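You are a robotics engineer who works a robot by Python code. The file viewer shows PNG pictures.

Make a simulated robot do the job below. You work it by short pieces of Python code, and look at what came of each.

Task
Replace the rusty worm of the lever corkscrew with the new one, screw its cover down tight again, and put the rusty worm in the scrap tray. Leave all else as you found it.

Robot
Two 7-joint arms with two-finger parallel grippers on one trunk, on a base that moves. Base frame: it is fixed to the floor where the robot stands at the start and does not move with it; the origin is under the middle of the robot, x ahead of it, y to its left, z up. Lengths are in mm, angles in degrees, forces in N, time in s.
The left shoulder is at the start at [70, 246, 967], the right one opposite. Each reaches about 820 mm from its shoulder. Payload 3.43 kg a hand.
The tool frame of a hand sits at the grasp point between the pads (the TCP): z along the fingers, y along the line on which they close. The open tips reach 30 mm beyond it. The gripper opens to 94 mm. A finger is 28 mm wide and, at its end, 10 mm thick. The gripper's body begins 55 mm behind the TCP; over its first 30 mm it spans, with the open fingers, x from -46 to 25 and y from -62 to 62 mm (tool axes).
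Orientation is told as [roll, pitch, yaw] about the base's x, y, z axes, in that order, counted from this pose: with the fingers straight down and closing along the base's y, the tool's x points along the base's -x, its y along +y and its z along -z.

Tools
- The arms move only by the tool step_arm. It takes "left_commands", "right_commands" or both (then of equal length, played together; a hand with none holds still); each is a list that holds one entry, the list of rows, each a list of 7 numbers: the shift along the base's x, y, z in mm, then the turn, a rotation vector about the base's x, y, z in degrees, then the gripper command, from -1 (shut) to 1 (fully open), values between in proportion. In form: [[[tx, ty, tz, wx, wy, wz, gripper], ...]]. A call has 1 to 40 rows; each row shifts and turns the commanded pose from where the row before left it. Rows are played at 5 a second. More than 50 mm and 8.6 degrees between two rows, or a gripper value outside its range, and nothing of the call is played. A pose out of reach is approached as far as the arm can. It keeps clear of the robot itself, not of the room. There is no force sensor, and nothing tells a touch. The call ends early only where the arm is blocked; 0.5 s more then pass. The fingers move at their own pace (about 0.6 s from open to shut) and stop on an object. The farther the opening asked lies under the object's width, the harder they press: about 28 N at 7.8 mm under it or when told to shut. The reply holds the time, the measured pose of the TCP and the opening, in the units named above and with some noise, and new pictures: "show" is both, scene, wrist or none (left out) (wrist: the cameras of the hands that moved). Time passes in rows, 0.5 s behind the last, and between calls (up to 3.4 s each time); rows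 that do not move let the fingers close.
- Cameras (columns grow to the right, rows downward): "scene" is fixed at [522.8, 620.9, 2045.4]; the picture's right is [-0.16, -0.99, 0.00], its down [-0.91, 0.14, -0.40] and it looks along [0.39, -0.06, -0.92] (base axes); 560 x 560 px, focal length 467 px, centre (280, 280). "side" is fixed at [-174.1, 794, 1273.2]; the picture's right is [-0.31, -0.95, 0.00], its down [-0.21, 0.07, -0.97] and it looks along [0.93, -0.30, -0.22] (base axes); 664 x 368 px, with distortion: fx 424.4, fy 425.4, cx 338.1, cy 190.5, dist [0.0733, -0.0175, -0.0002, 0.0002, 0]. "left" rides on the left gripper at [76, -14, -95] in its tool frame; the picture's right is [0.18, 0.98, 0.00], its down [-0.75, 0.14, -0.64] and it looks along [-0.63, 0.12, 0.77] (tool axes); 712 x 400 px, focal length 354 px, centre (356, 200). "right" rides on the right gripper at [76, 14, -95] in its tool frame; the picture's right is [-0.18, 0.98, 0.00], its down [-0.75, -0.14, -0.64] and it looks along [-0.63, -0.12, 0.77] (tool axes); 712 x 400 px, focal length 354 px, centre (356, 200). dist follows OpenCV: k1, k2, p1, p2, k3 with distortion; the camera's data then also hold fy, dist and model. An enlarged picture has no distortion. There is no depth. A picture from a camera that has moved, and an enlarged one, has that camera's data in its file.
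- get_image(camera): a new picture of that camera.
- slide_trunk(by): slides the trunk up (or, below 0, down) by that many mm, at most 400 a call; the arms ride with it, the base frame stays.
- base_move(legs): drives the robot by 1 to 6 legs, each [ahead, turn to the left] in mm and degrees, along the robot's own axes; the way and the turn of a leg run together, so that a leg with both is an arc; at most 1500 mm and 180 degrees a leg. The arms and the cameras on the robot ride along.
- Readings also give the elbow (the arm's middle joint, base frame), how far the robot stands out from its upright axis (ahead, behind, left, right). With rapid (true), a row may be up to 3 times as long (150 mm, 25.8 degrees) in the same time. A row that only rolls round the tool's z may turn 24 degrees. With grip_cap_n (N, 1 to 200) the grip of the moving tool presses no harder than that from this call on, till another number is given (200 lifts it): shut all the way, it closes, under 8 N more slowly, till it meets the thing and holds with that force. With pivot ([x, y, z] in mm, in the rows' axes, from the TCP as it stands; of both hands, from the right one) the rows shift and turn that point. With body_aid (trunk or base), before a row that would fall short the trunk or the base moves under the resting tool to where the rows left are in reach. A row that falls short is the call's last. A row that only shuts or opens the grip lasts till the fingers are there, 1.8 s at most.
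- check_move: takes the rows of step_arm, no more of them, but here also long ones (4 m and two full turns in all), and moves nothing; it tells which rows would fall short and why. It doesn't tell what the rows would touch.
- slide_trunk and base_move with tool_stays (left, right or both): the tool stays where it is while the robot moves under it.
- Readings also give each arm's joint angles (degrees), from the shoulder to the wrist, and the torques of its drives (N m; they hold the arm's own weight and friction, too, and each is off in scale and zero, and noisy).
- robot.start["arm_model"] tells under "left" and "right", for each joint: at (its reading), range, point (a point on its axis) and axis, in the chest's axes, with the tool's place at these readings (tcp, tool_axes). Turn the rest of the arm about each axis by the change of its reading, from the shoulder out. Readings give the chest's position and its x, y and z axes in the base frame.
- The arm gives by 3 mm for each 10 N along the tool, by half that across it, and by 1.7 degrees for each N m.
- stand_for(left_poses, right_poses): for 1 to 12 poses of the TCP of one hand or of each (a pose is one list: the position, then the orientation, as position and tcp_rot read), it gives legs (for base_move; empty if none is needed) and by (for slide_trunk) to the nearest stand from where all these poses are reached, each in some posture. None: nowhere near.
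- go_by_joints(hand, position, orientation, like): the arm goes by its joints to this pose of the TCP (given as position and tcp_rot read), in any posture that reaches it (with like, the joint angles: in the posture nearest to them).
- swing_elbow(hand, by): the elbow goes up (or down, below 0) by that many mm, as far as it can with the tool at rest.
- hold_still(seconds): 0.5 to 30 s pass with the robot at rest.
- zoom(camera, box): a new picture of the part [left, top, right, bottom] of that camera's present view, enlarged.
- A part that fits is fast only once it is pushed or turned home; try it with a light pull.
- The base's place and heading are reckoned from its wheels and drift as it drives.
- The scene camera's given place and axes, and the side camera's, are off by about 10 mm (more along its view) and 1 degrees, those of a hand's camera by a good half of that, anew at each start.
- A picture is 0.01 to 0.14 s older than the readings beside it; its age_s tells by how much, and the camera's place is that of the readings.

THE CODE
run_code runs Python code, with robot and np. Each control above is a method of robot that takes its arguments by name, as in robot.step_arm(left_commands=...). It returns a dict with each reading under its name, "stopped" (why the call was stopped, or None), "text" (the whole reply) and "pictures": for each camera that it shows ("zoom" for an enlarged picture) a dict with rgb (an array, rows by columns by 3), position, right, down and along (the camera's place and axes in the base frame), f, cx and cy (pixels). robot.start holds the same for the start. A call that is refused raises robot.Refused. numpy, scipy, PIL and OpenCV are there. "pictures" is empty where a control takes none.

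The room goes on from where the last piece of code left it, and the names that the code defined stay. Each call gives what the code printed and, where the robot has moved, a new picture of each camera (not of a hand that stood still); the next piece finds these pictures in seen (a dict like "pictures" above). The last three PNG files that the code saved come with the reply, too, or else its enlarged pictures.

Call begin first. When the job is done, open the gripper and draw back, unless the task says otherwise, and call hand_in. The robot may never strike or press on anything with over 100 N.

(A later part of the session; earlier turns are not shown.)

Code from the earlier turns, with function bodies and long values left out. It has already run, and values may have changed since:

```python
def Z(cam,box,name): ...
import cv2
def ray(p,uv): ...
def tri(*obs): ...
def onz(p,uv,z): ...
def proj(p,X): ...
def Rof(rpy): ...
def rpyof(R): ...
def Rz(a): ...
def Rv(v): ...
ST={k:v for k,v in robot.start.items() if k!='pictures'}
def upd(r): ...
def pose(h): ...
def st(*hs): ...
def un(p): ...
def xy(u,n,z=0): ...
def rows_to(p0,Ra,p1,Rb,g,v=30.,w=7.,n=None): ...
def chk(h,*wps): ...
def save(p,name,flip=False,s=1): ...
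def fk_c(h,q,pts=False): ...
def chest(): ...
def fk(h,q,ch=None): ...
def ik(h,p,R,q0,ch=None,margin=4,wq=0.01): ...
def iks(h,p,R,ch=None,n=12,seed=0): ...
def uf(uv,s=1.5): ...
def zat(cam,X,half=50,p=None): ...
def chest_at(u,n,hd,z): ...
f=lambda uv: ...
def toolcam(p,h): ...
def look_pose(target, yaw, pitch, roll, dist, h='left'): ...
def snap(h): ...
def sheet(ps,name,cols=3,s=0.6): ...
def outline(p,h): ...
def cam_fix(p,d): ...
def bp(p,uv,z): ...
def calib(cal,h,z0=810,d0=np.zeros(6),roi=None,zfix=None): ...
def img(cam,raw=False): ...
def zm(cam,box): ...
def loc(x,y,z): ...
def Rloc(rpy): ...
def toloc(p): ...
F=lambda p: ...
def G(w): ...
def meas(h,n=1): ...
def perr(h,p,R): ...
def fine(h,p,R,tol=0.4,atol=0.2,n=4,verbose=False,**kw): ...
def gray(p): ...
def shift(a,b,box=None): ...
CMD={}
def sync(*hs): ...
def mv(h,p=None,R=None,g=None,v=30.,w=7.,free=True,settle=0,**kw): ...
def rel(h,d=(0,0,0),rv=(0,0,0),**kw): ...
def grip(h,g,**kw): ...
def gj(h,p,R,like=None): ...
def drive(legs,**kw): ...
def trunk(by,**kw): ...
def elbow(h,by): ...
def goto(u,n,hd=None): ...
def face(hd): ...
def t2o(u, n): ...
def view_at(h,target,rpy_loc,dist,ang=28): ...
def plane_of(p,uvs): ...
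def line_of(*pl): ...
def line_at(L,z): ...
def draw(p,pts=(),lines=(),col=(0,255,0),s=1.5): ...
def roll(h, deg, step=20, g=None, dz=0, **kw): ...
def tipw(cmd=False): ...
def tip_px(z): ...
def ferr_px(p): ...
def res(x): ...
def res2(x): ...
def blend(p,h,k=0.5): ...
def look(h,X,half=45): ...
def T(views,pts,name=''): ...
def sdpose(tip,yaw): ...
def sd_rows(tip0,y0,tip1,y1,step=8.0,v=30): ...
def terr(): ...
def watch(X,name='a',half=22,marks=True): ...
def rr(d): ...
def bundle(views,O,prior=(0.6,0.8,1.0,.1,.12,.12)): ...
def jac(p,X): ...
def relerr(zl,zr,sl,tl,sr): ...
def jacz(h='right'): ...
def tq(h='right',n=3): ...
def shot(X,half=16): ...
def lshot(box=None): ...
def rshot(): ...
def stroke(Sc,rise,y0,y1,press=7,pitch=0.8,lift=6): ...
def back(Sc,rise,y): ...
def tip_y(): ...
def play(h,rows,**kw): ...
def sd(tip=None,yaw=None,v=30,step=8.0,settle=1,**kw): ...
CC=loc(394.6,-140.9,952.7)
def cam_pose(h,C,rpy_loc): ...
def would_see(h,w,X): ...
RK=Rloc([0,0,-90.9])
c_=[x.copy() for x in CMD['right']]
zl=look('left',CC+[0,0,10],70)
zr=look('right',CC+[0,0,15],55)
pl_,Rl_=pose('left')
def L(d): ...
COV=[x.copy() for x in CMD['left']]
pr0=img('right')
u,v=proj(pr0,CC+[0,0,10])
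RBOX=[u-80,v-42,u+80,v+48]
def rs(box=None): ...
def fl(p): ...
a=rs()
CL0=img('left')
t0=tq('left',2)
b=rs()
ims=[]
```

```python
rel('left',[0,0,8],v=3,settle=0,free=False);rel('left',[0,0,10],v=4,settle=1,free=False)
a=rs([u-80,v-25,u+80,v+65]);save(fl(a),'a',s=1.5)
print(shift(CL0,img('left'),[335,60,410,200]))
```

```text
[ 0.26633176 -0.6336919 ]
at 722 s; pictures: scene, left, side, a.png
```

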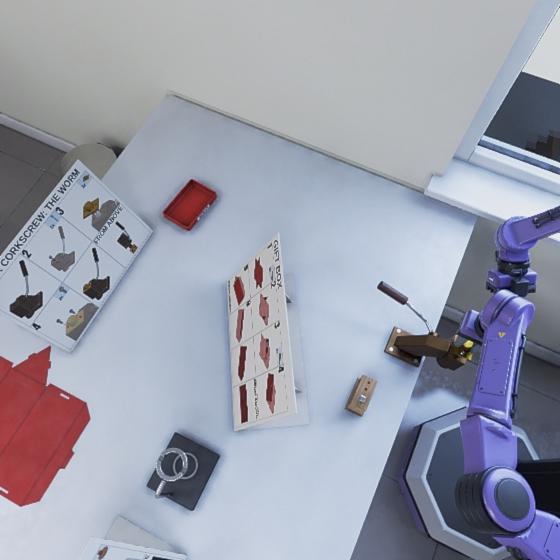

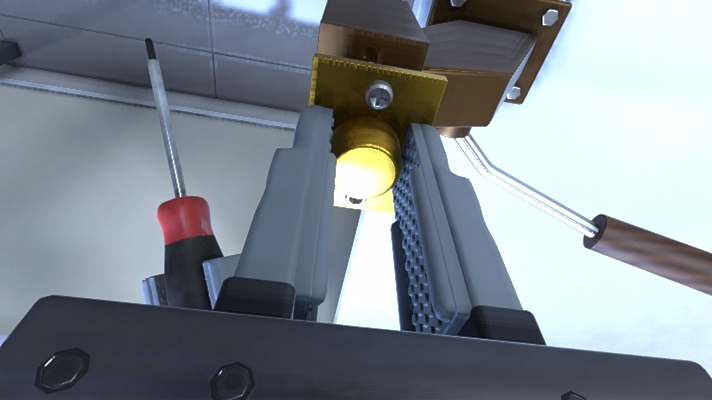

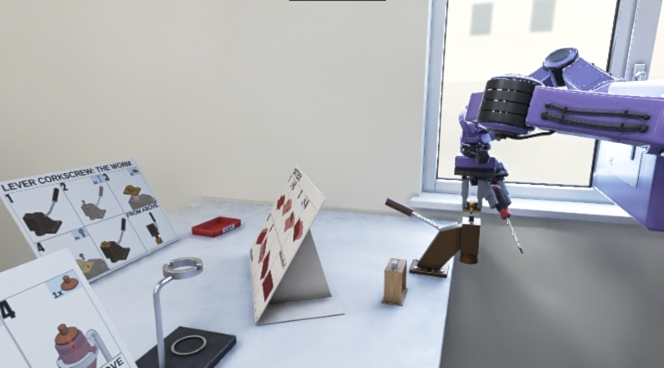

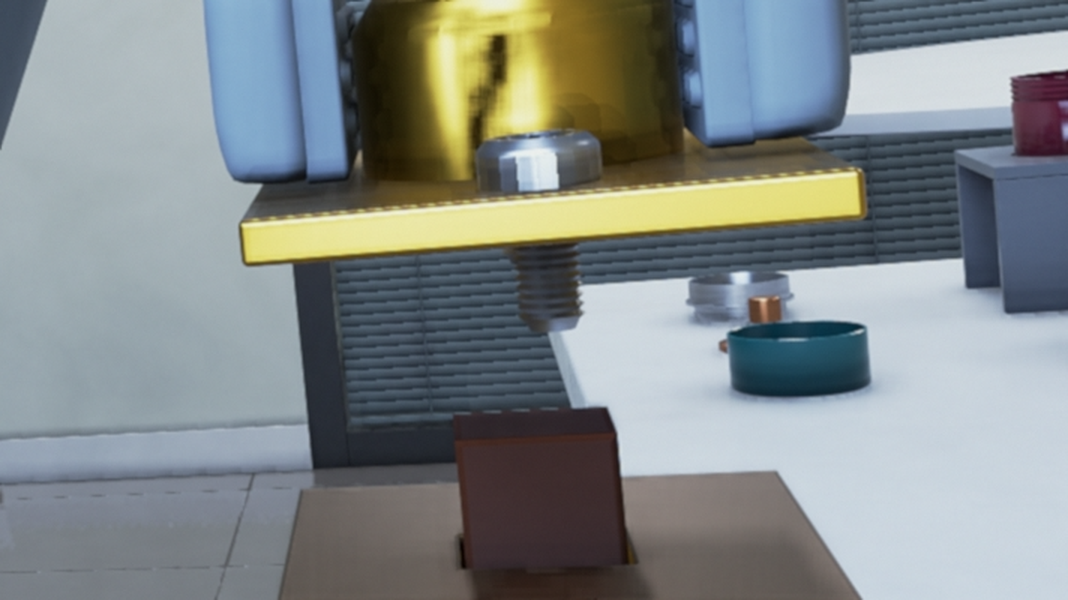

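```python
DS=L([164.4,148.8,0])
pk=COV[0]+L([0.6,0,0])
print(chk('left',(pk+[0,0,50],COV[1]),(pk+DS+[0,0,50],COV[1]),(pk+DS+[0,0,-73],COV[1])))
mv('left',pk+[0,0,50],v=8);mv('left',pk+DS+[0,0,50],v=15);mv('left',pk+DS+[0,0,-25],v=12,settle=1)
H1=loc(559.4,29.2,876.5)
z=look('left',H1+[0,0,10],50);save(draw(z,[H1,loc(559.2,11,876.5),loc(553.3,63.9,892.5),loc(566.1,63.9,892.5),loc(566.1,51,892.5)]),'a');print(perr('left',*CMD['left']));st('left')
```

```text
every row is in reach
(array([-0.8 ,  0.03, -0.35]), array([-0.12,  0.19, -0.06]))
left [661.0, 291.4, 960.4] [-0.2, 0.1, -40.2] open 25.6 q [88.6, 10.8, 80.9, 69.1, -58.3, -97.1, -3.2] elb [330.3, 306.0, 1204.2]
base [313.6, -146.8, 50.8] chest [312.5, -143.2, 1214.6] out [615.0, 272.0, 343.0, 566.0] t 729.3
at 729 s; pictures: scene, left, side, a.png
```

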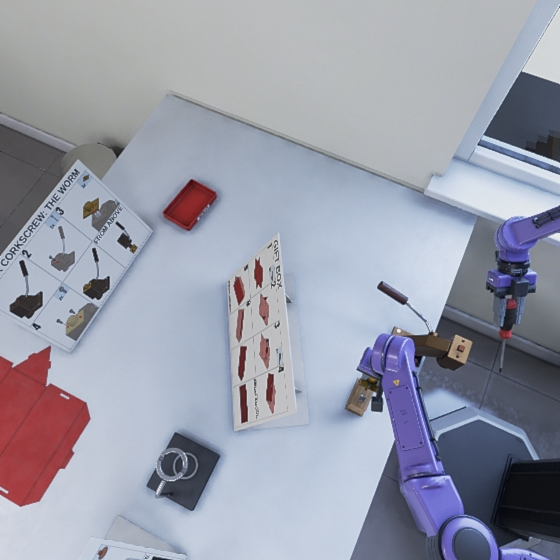

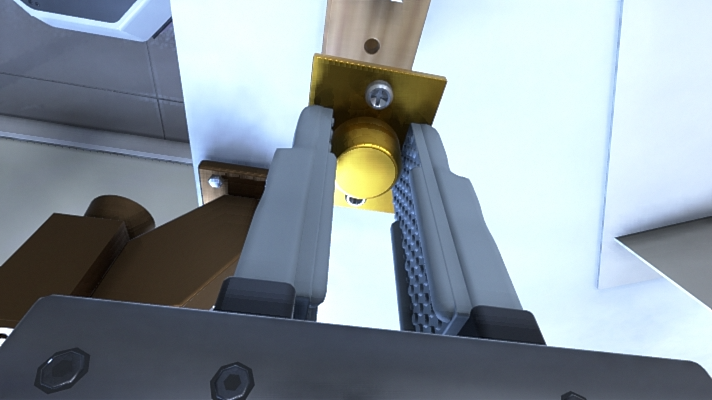

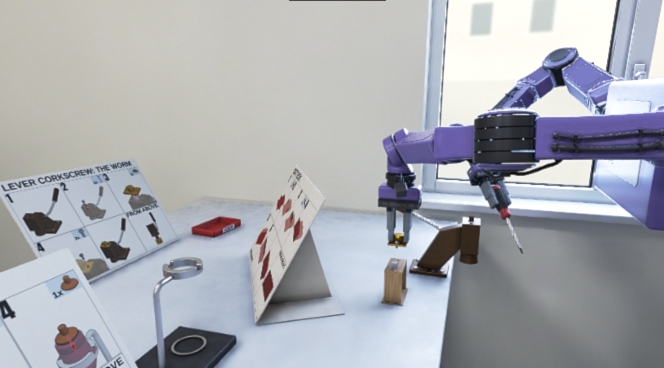

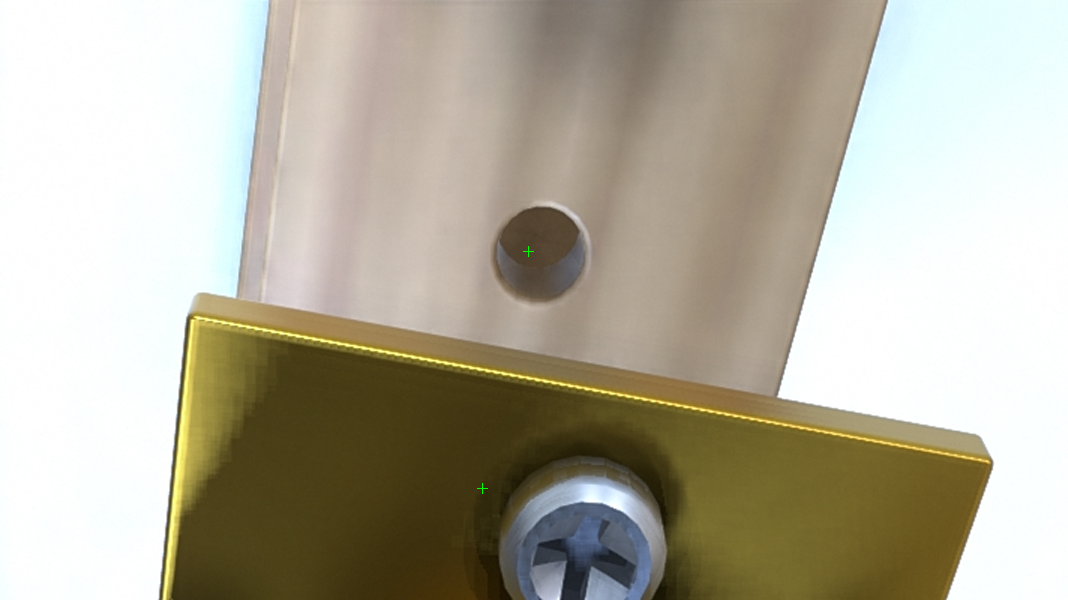

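```python
zt=(pose('left')[0][2]+CMD['left'][0][2])/2
for dz in(32,33,34):
    a_=onz(z,f((190,317)),zt-dz);b_=onz(z,f((991,463)),zt-dz);print(dz,np.linalg.norm(a_-b_),toloc(a_),toloc(b_))
scr=onz(z,f((580,565)),zt-33+4);hol=onz(z,f((542,252)),876.5);print(toloc(scr),toloc(hol),zt)
dxy=np.r_[(hol-scr)[:2],0]
rel('left',dxy+[0,0,-20],v=6,settle=1,free=False)
z=look('left',H1+[0,0,10],50);save(draw(z,[H1]),'a');save(zm('side',[378,225,418,275]),'b',s=1.5)
```

```text
32 42.94380048388828 [538.6  38.1 928.6] [581.6  37.5 928.6]
33 43.443066190129805 [538.5  37.8 927.6] [582.   37.2 927.6]
34 43.660622991432454 [538.6  37.4 926.6] [582.2  36.9 926.6]
[560.7  29.6 931.6] [560.3  29.4 876.5] 960.5746417731223
at 731 s; pictures: scene, left, side, a.png, b.png
```

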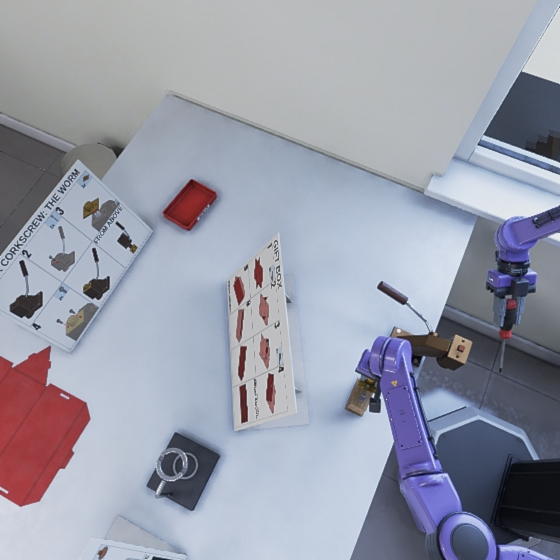

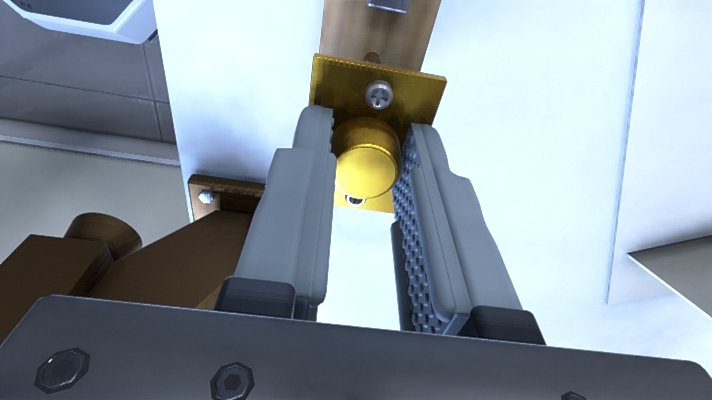

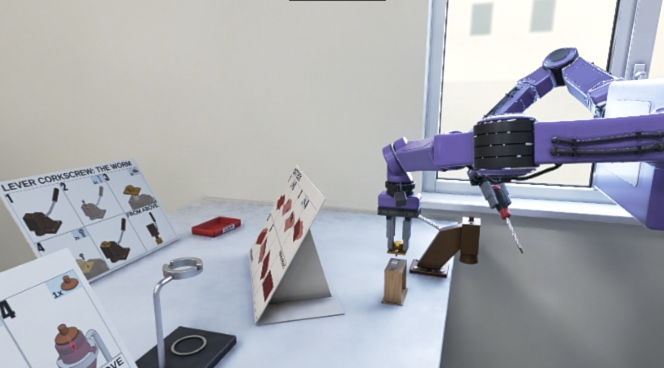

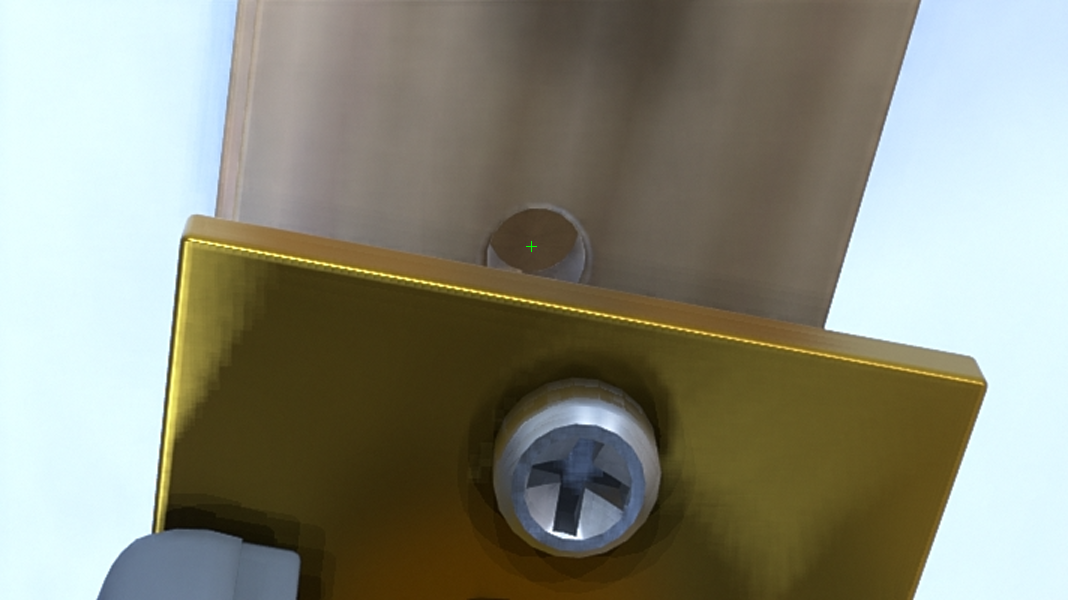

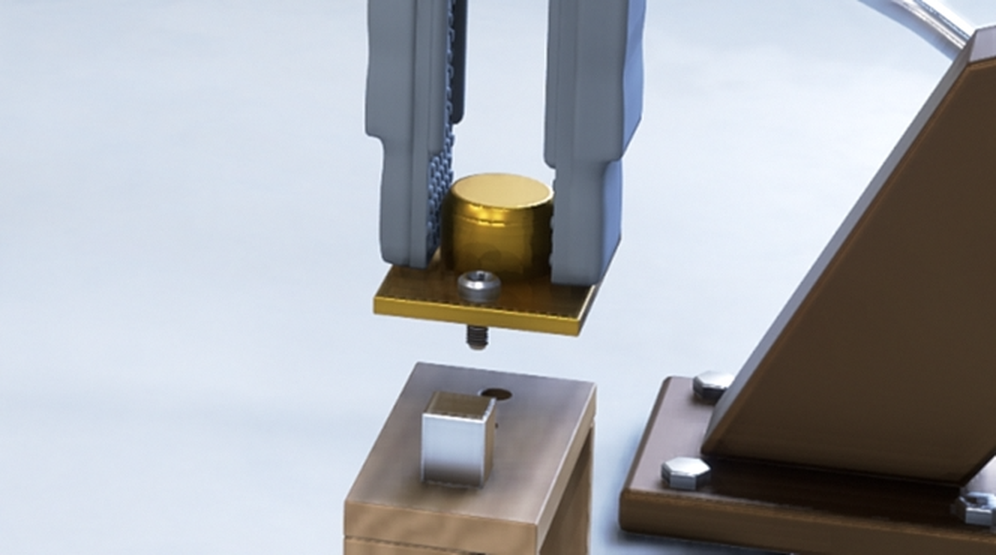

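```python
scr=onz(z,f((577,489)),CMD['left'][0][2]-32+4);hol=onz(z,f((539,258)),876.5);print(toloc(scr),toloc(hol))
dxy=np.r_[(hol-scr)[:2],0]*0.7
ims=[];SBOX=[380,243,416,272];LB2=[310,45,450,124]
rel('left',dxy+[0,0,-19],v=4,settle=1,free=False)
ims+=[zm('left',LB2)['rgb'],cv2.resize(zm('side',SBOX)['rgb'],(712,400))]
for dz in(-4,-3):
    rel('left',[0,0,dz],v=1.5,settle=1,free=False);ims+=[zm('left',LB2)['rgb'],cv2.resize(zm('side',SBOX)['rgb'],(712,400))];print(perr('left',*CMD['left'])[0])
sheet(ims,'a',cols=2,s=0.9)
```

```text
[560.9  28.7 912.7] [560.   28.6 876.5]
[ 0.7  -0.17 -1.15]
[-1.1   1.23  0.75]
at 734 s; pictures: scene, left, side, a.png
```

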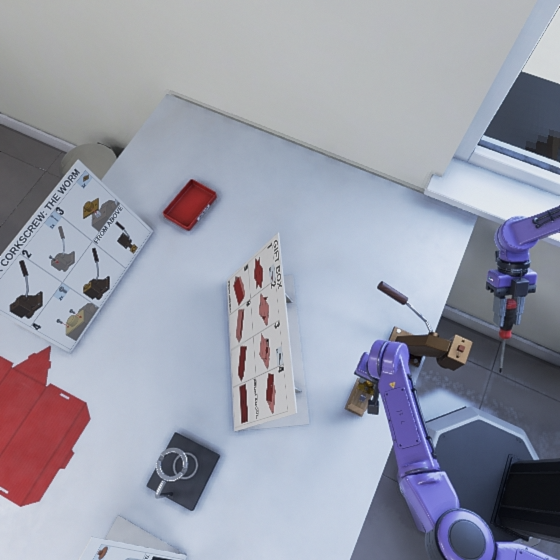

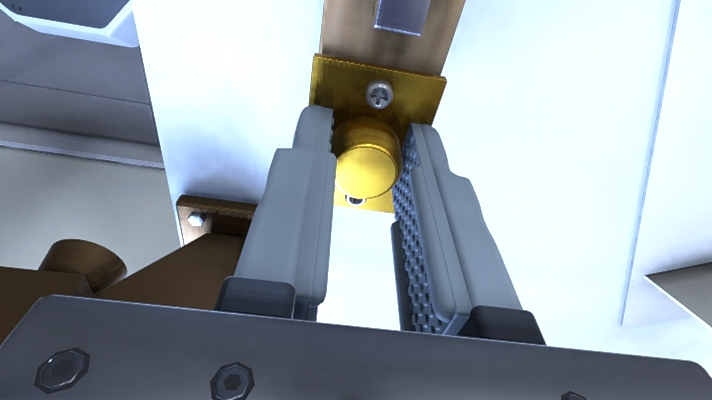

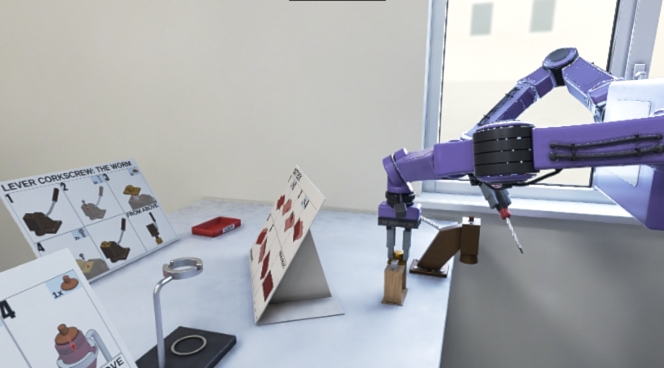

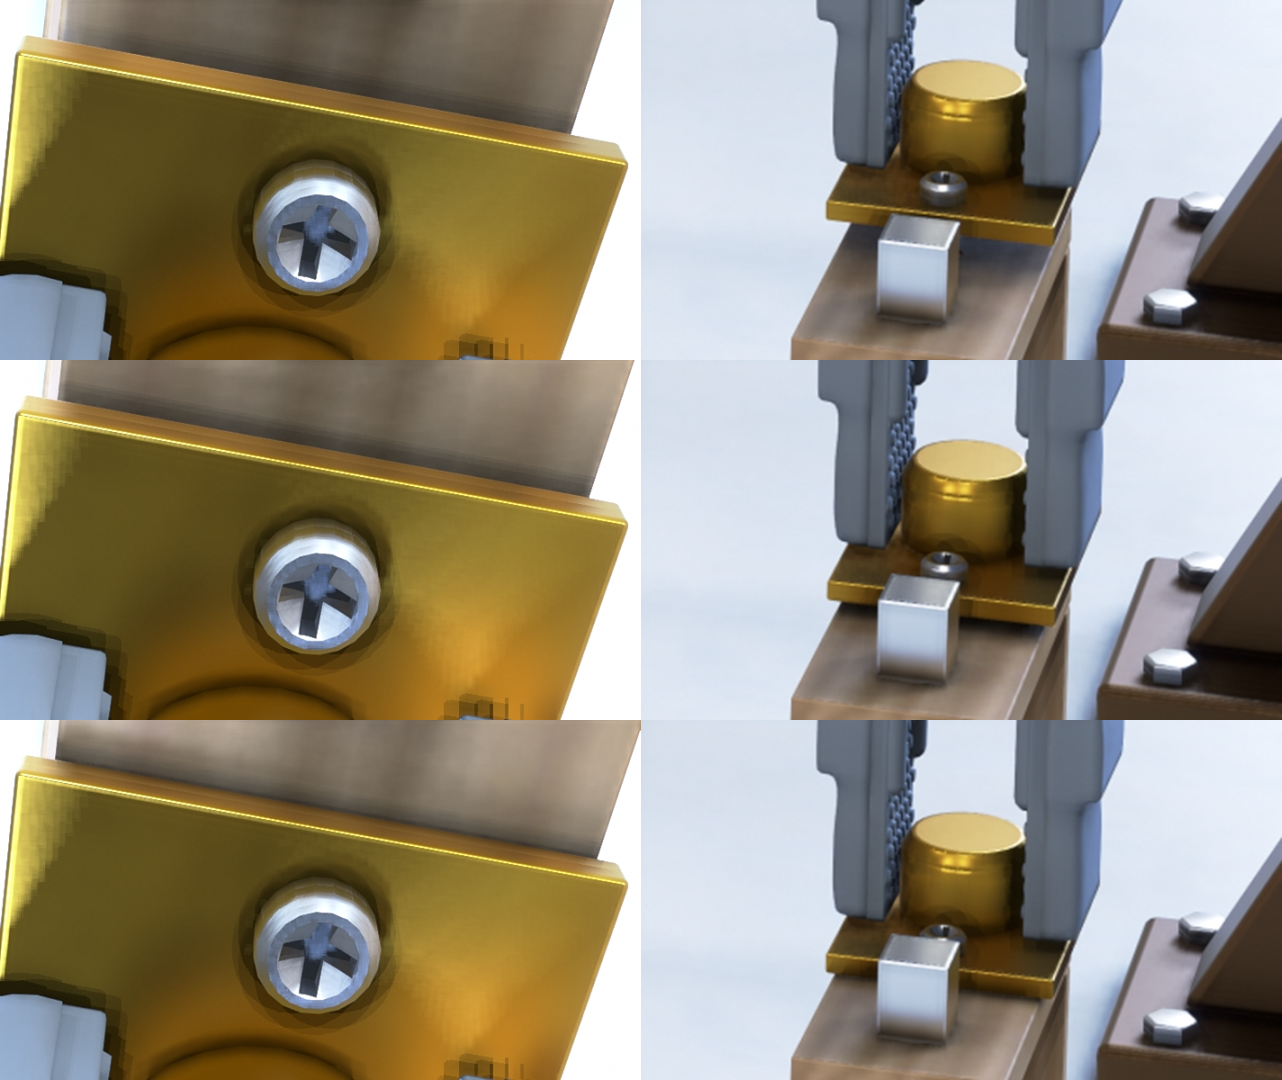

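```python
ims=[];prev=zm('side',SBOX);t0=tq('left',2)
for dz in(-1.2,-1.2,-1.2):
    rel('left',[0,0,dz],v=1.5,settle=1,free=False);c=zm('side',SBOX);s_=shift(prev,c,[200,60,500,230]);prev=c
    ims.append(c);print(s_.round(1),perr('left',*CMD['left'])[0],(tq('left',2)-t0).round(2))
    if s_[1]<1.5:break
sheet(ims,'a',cols=3,s=0.7);print(toloc(CMD['left'][0]))
```

```text
[3.6 1.1] [-1.6   0.73  1.95] [-1.82 -0.24 -1.08 -0.1   0.05  0.11  0.  ]
[558.6   6.8 913.5]
at 738 s; pictures: scene, side, a.png
```

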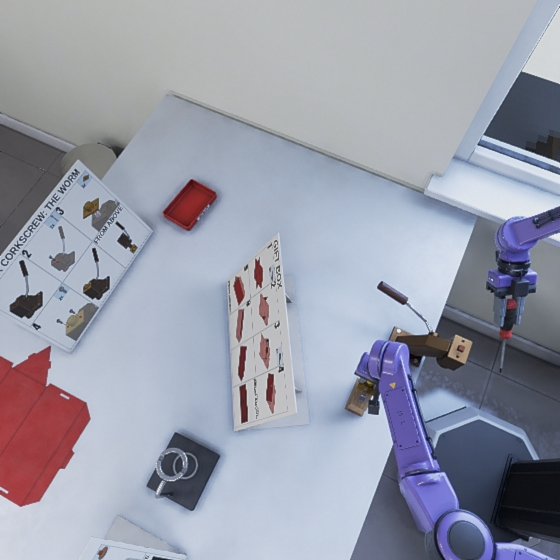

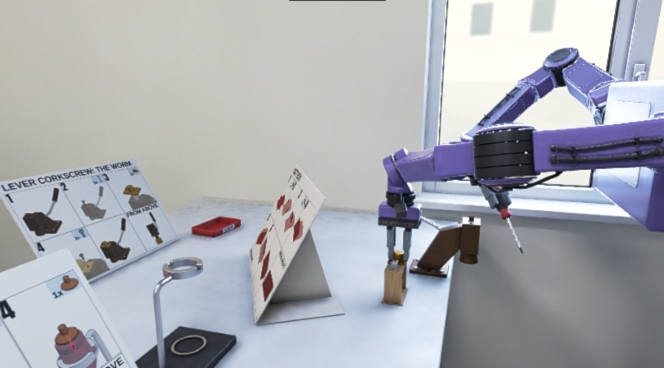

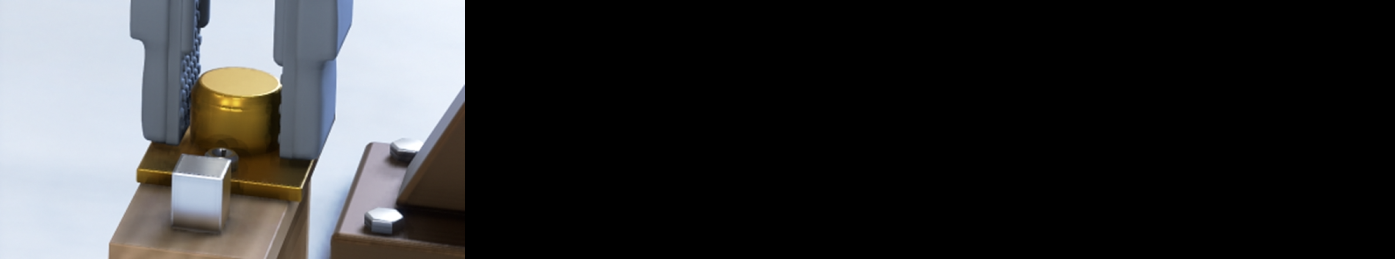

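```python
rel('left',[0,0,0.8],v=1,settle=1,free=False)
PARK=[x.copy() for x in CMD['left']];CL1=img('left')
play('left',[[0,0,0,0,0,0,G(w)] for w in(22,26,30,34,40,44)]);print(ST['left_opening'])
a=img('left');print(shift(CL1,a,[335,60,410,200]))
rel('left',[0,0,20],v=5);rel('left',[0,0,45],v=15,settle=1)
save(look('left',loc(559,25,885),70),'a',s=1.5);save(zm('side',[375,240,420,280]),'b')
```

```text
43.5
[7.945258  2.2061045]
at 743 s; pictures: scene, left, side, a.png, b.png
```

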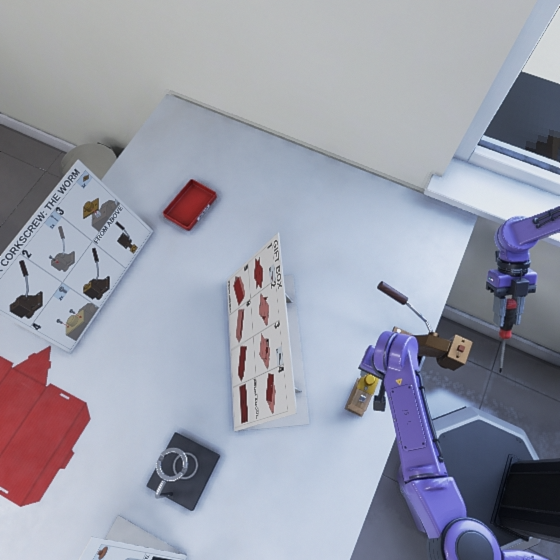

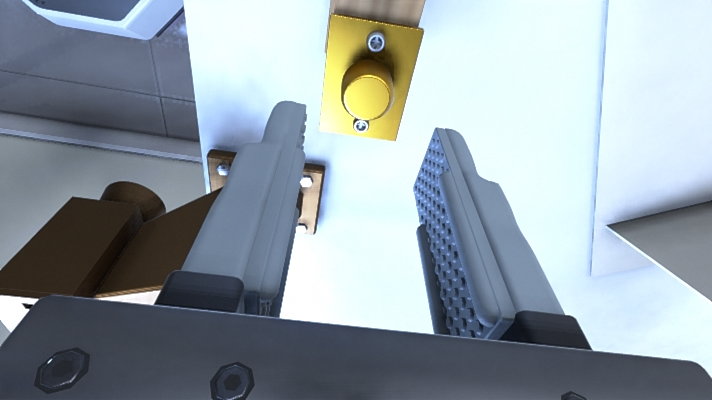

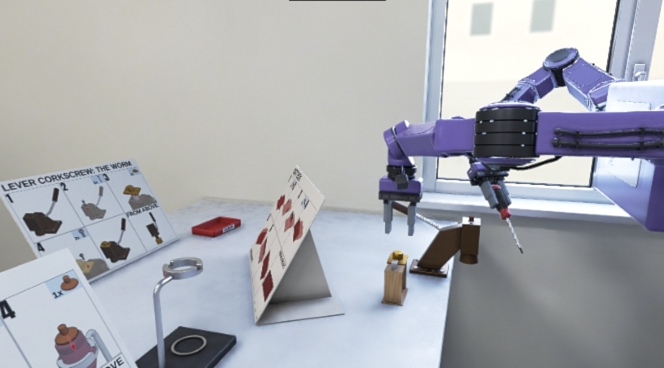

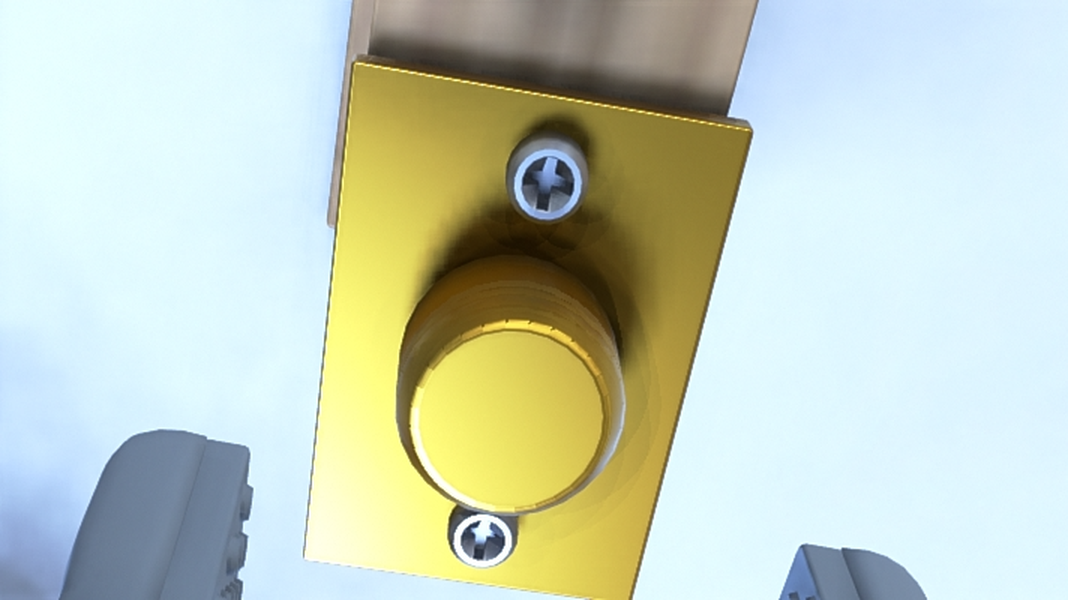

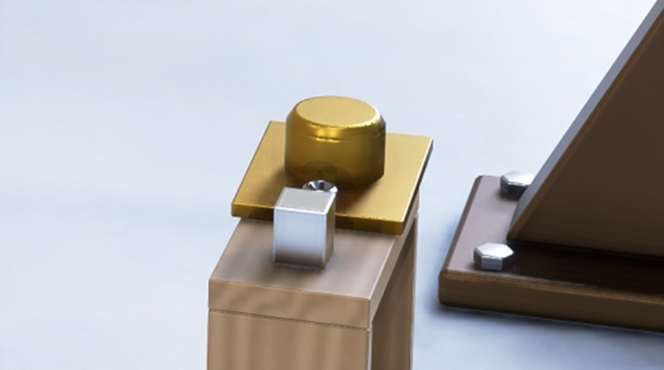

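```python
mv('left',loc(540,-10,1050),RK,v=20,g=G(30));mv('left',loc(394.7,-147,1050),RK,v=25);mv('left',loc(394.7,-147,1015),RK,v=12,settle=1)
W0=look('left',loc(394.7,-141,953),62);save(W0,'a',s=1.5)
W0r=rs([u-60,v-42,u+60,v+25]);save(fl(W0r),'b',s=1.5)
print(toloc(xy(274,-88)),toloc(xy(509,-102)))
for yw in(0,-20,20):
  for pt in(-90,-80):
    print(yw,pt,chk('left',(loc(394.7,-147,1090),RK),(loc(430,170,1080),Rloc([0,0,yw])),(loc(460,190,1000),Rloc([0,-45,yw])),(loc(480,190,900),Rloc([0,pt,yw])),(loc(490,190,816),Rloc([0,pt,yw])))[:130])
```

```text
[436.3 103.7   0. ] [ 441.6 -131.7    0. ]
0 -90 left hand would fall short: row 4, 5 (row 4: joint 5, 7 at its end (1 is at the shoulder); short by 25.0 mm and 10.0 degrees; anot
0 -80 left hand would fall short: row 4, 5 (row 4: joint 5, 7 at its end (1 is at the shoulder); short by 8.0 mm and 3.0 degrees; anothe
-20 -90 left hand would fall short: row 4, 5 (row 4: joint 5 at its end (1 is at the shoulder); short by 72.0 mm and 32.0 degrees; another
-20 -80 left hand would fall short: row 4, 5 (row 4: joint 5 at its end (1 is at the shoulder); short by 66.0 mm and 23.0 degrees; another
20 -90 left hand would fall short: row 5 (row 5: joint 5, 7 at its end (1 is at the shoulder); short by 54.0 mm and 1.0 degrees; another 
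20 -80 every row is in reach
at 749 s; pictures: scene, left, side, a.png, b.png
```

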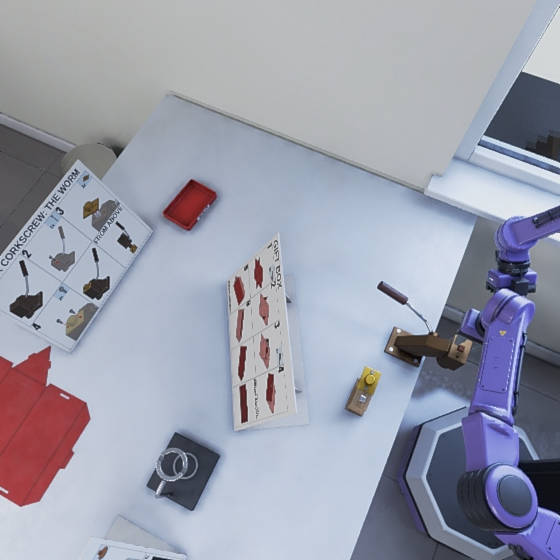

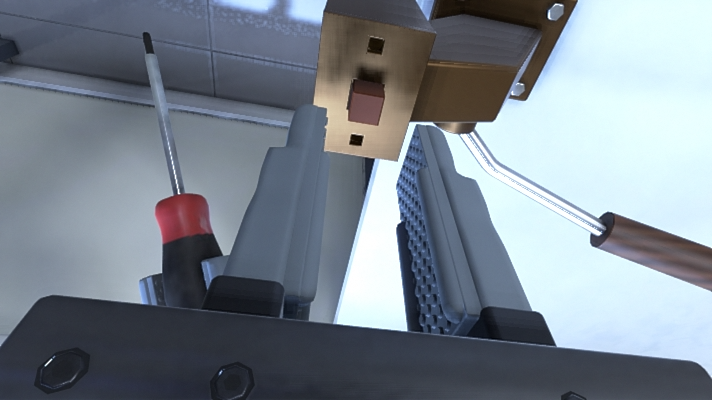

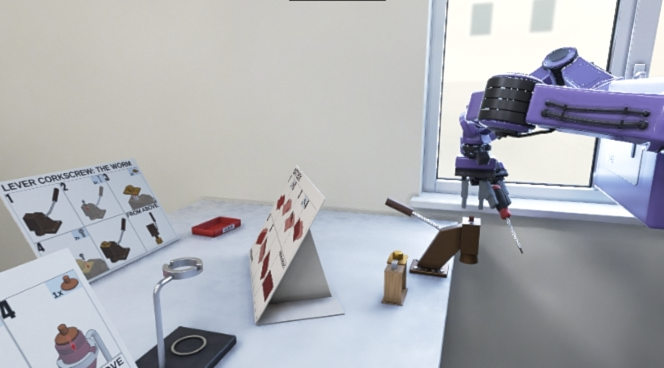

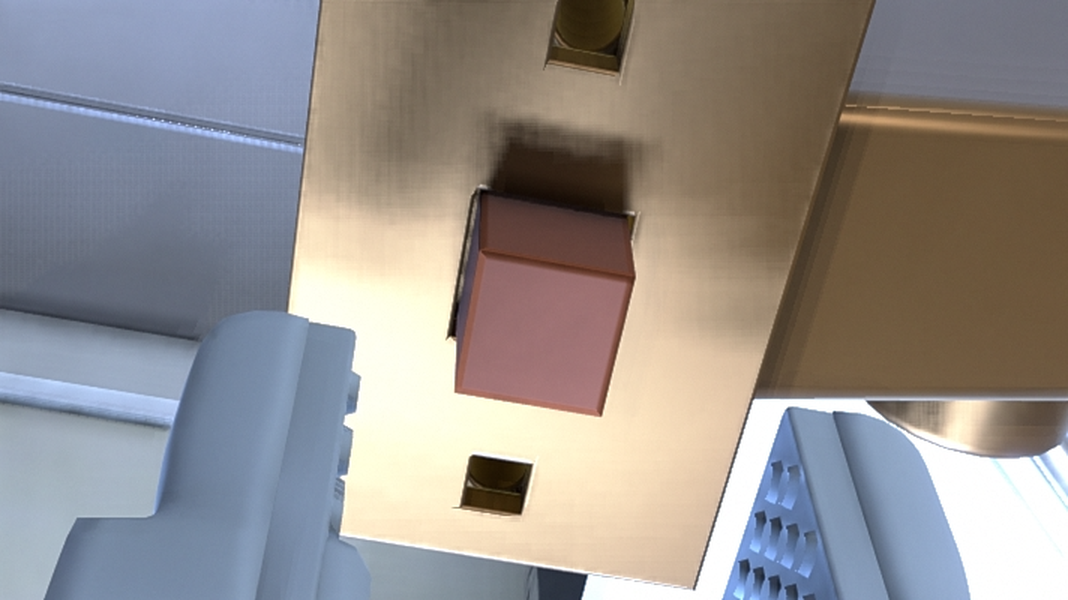

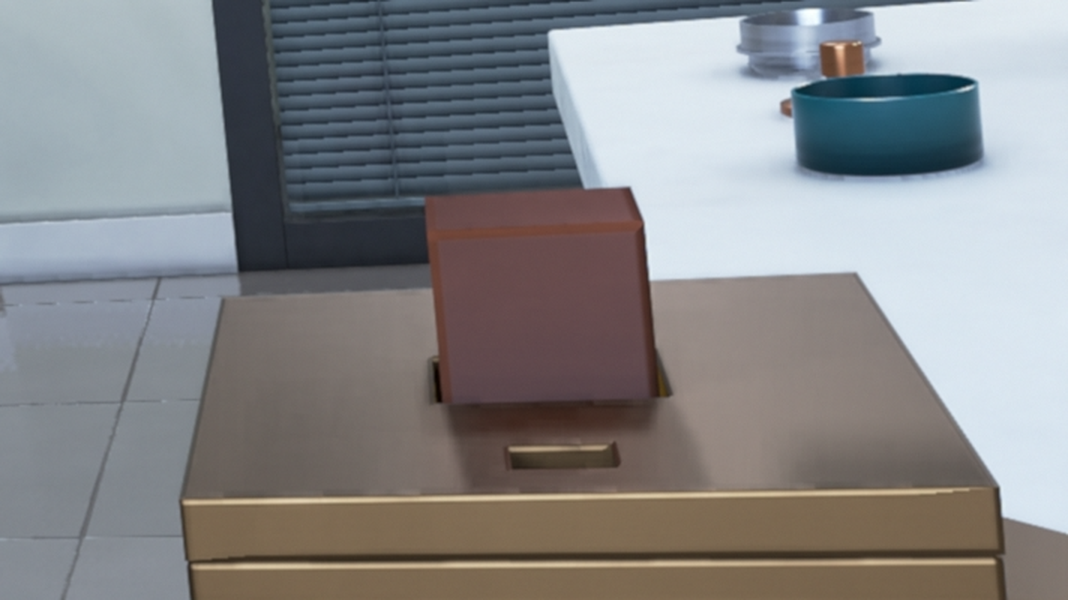

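```python
for n,uv,z_ in[('top nl',(482,252),960.7),('top fl',(635,277),960.7),('top fr',(602,415),960.7),('top nr',(455,392),960.7),('sock',(478,187),949.7),('sock',(637,213),949.7),('sock',(448,338),949.7),('holeB',(469,456),949.7),('holeB',(532,462),949.7),('holeB',(522,515),949.7),('holeB',(459,508),949.7),('corner',(695,588),949.7),('holeA',(547,64),949.7),('holeA',(620,74),949.7)]:
    print(n,toloc(onz(W0,f(uv),z_)))
for yy in(190,260):
 for yw in(10,20,30):
  for pt in(-85,):
    print(yy,yw,pt,chk('left',(loc(394.7,-147,1090),RK),(loc(430,yy-20,1080),Rloc([0,0,yw])),(loc(460,yy,1000),Rloc([0,-45,yw])),(loc(480,yy,900),Rloc([0,pt,yw])),(loc(485,yy,818),Rloc([0,pt,yw])))[:130])
for x in iks('left',loc(485,200,820),Rloc([0,-85,0]),n=8):print(x[0],toloc(x[1]))
```

```text
top nl [ 388.6 -135.   960.7]
top fl [ 401.2 -135.   960.7]
top fr [ 401.2 -147.8  960.7]
top nr [ 388.3 -147.8  960.7]
sock [ 387.9 -134.   949.7]
sock [ 401.9 -133.9  949.7]
sock [ 387.4 -148.2  949.7]
holeB [ 391.2 -159.8  949.7]
holeB [ 397.2 -159.5  949.7]
holeB [ 397.3 -165.4  949.7]
holeB [ 391.1 -165.7  949.7]
corner [ 416.1 -170.9  949.7]
holeA [ 391.9 -122.9  949.7]
holeA [ 397.9 -122.7  949.7]
190 10 -85 left hand would fall short: row 5 (row 5: joint 5, 7 at its end (1 is at the shoulder); short by 63.0 mm and 1.0 degrees; another 
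190 20 -85 left hand would fall short: row 5 (row 5: joint 5, 7 at its end (1 is at the shoulder); short by 9.0 mm and 1.0 degrees; another p
190 30 -85 every row is in reach
260 10 -85 left hand would fall short: row 4, 5 (row 4: joint 5, 7 at its end (1 is at the shoulder); short by 17.0 mm and 7.0 degrees; anoth
260 20 -85 left hand would fall short: row 5 (row 5: joint 5, 7 at its end (1 is at the shoulder); short by 63.0 mm and 1.0 degrees; another 
260 30 -85 left hand would fall short: row 5 (row 5: joint 5, 7 at its end (1 is at the shoulder); short by 10.0 mm and 0.0 degrees; another 
[-11.  33. 143. 101. -96.  47. -81.] [ 48.1 388.4 963. ]
[ 59.  43.  55. 101. -77. 101. -78.] [ 258.   425.4 1083. ]
[ 43.  48.  75. 101. -81.  89. -80.] [ 211.4  442.9 1053. ]
[  86.  -19.   -6.  101. -119. -121. -129.] [ 342.9  155.2 1166. ]
[ 54.  45.  62. 101. -78.  97. -79.] [ 243.1  432.6 1073. ]
[  86.  -19.   -6.  101. -119. -121. -129.] [ 342.9  155.2 1166. ]
at 749 s; pictures: scene, side
```

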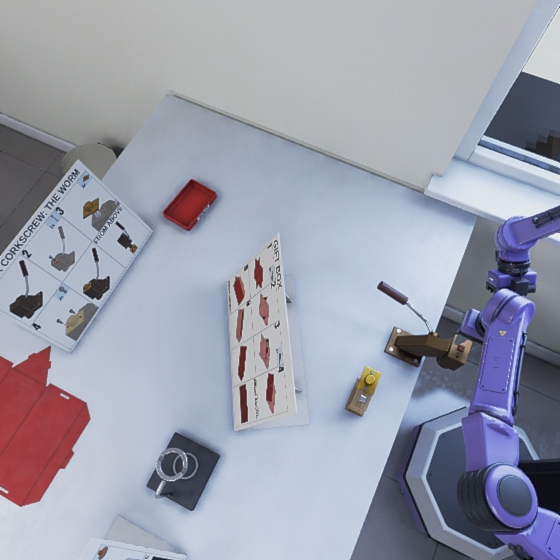

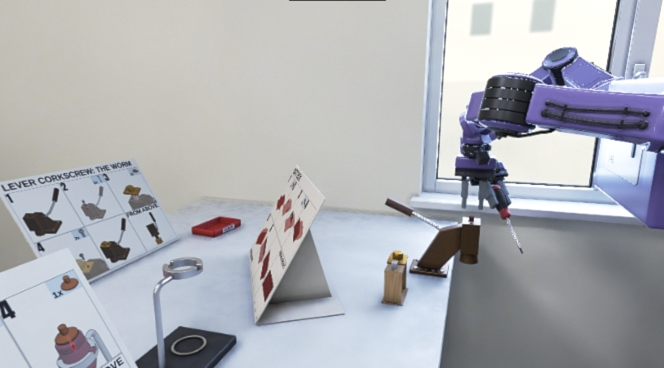

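```python
mv('left',loc(394.5,-148.2,990),RK,v=6,settle=1,free=False)
a=rs([u-70,v-42,u+70,v+37])
mv('left',loc(394.5,-148.2,981.8),RK,v=3,settle=1,free=False)
b=rs([u-70,v-42,u+70,v+37]);sheet([fl(a),fl(b)],'a',cols=2,s=1);print(perr('left',*CMD['left']))
```

```text
(array([ 0.5 ,  1.53, -2.75]), array([-0.1 ,  0.05, -0.16]))
at 752 s; pictures: scene, left, side, a.png
```

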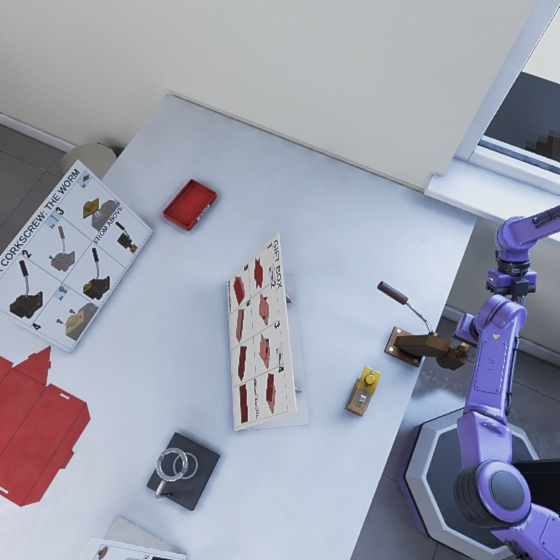

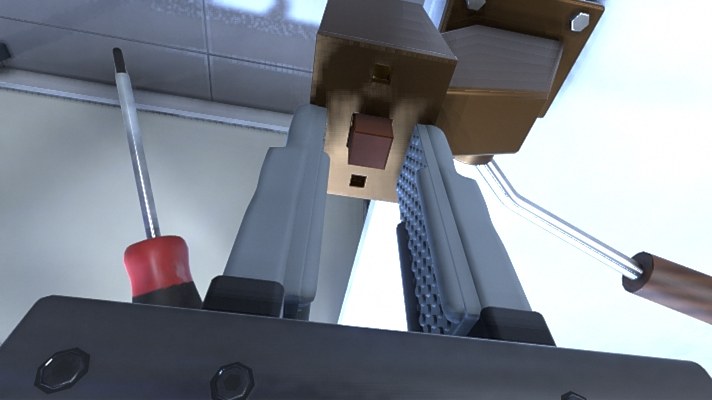

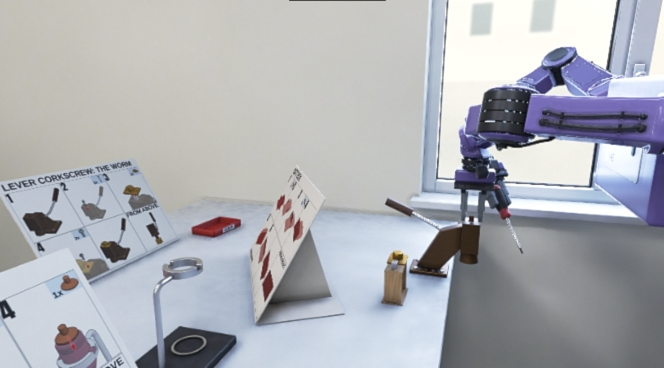

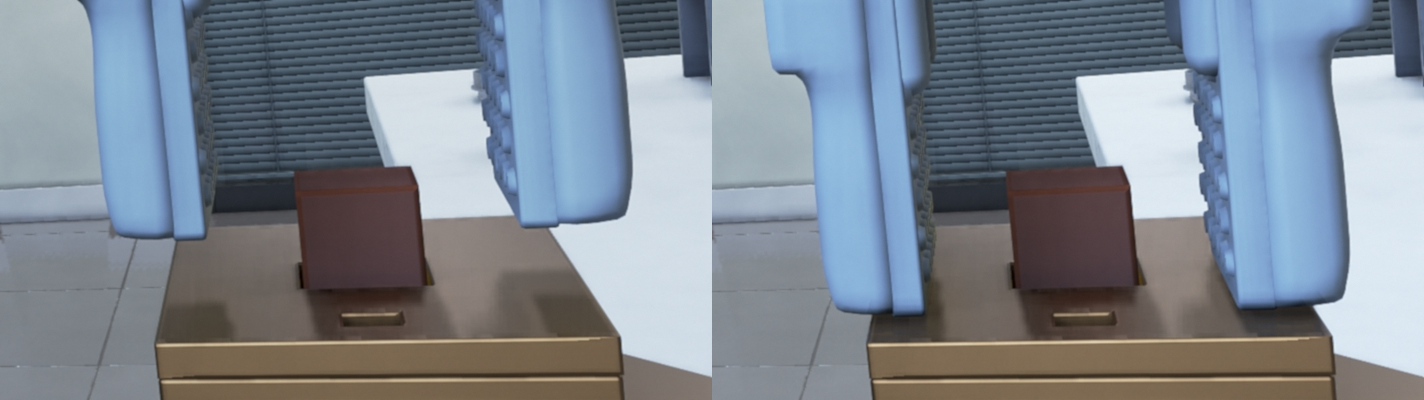

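```python
rel('left',[0,0,0.8],settle=1,free=False)
print(grip('left',-1,grip_cap_n=15));OLDG=[x.copy() for x in CMD['left']]
t0=tq('left',2);ims=[fl(rs([u-70,v-35,u+70,v+44]))];WL0=img('left')
for dz in(3,6,10):
    rel('left',[0,0,dz],v=2,settle=1,free=False);ims.append(fl(rs([u-70,v-35,u+70,v+44])));e=perr('left',*CMD['left'])[0];print((tq('left',1)-t0).round(2),e,ST['left_opening'])
    if e[2]<-4:break
sheet(ims,'a',cols=2,s=1)
```

```text
12.1
[ 0.07  0.17  0.03 -0.61 -0.14  0.04  0.05] [ 0.5   0.83 -0.45] 12.1
[-0.19  0.16 -0.12 -0.03 -0.16  0.07  0.06] [-0.6  -0.47 -1.25] 12.1
[ 0.01 -0.07  0.26 -0.6  -0.18 -0.03  0.02] [-1.2   1.23  0.15] 12.1
at 762 s; pictures: scene, left, side, a.png
```

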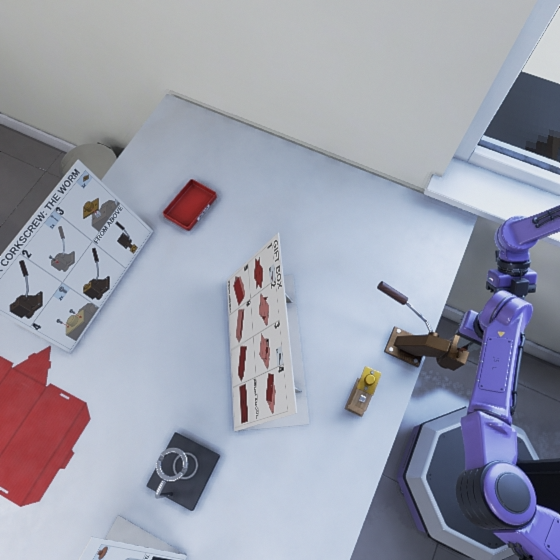

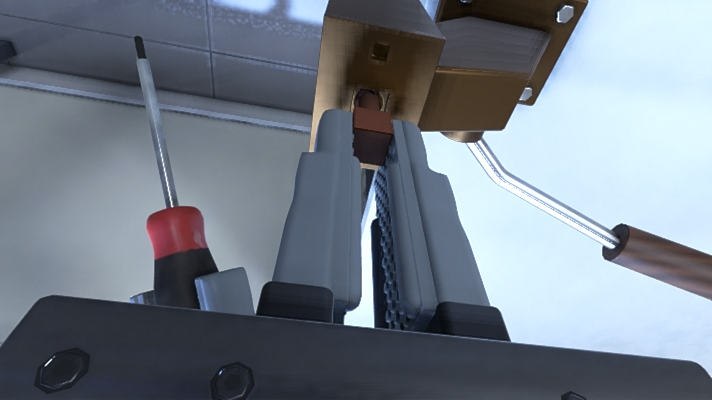

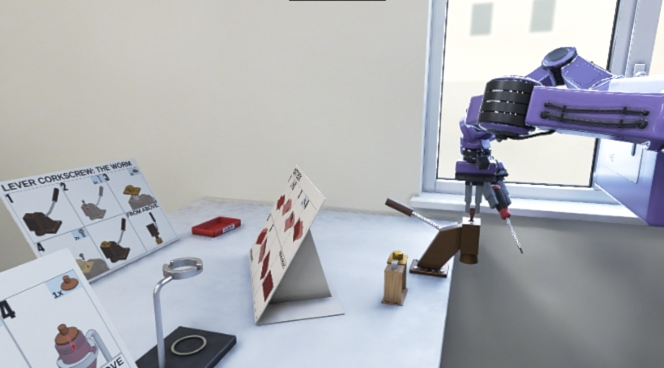

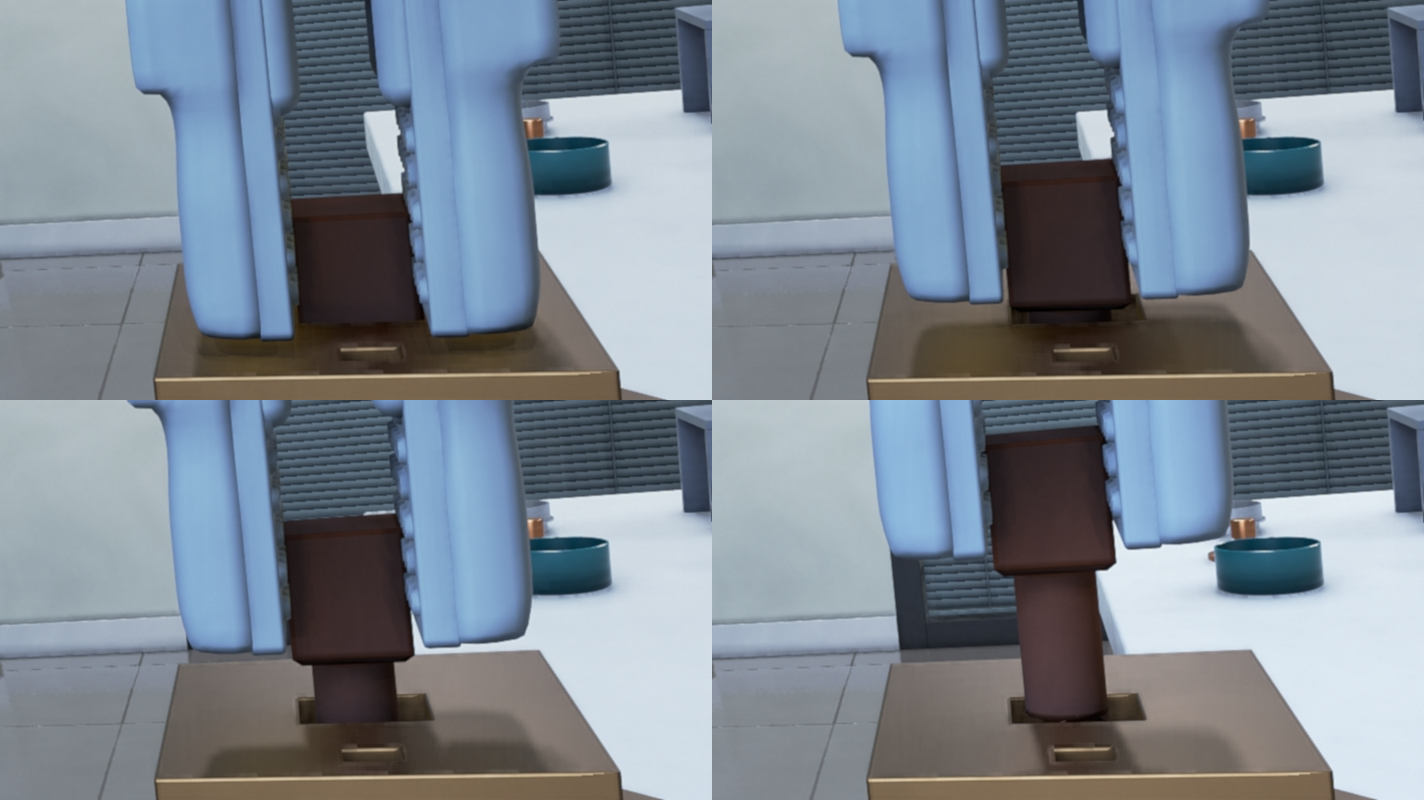

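```python
ims=[];print(grip('left',-1,grip_cap_n=22))
for d in([0.7,0,15],[0,0,20],[0,0,20],[0,0,20]):
    rel('left',L(d),v=4,settle=1,free=False);ims.append(fl(rs([u-110,v-35,u+110,v+88])));e=perr('left',*CMD['left'])[0];print((tq('left',1)-t0).round(2),e,ST['left_opening'])
    if e[2]<-4:break
sheet(ims,'a',cols=2,s=1);save(zm('side',[440,160,510,235]),'b',s=1.5)
```

```text
12.0
[-0.32  0.46  0.29 -0.98 -0.2   0.11  0.07] [-0.4   0.13 -0.45] 12.0
[-0.55  0.86  0.   -0.79 -0.08  0.02  0.04] [-0.4   0.63  0.25] 12.0
[-0.2   1.39  0.47 -0.78 -0.16  0.06  0.04] [-0.1  -1.17  0.05] 12.0
[ 0.4   1.06  0.16 -1.56 -0.08  0.    0.03] [-0.3   0.83 -0.45] 12.0
at 772 s; pictures: scene, left, side, a.png, b.png
```

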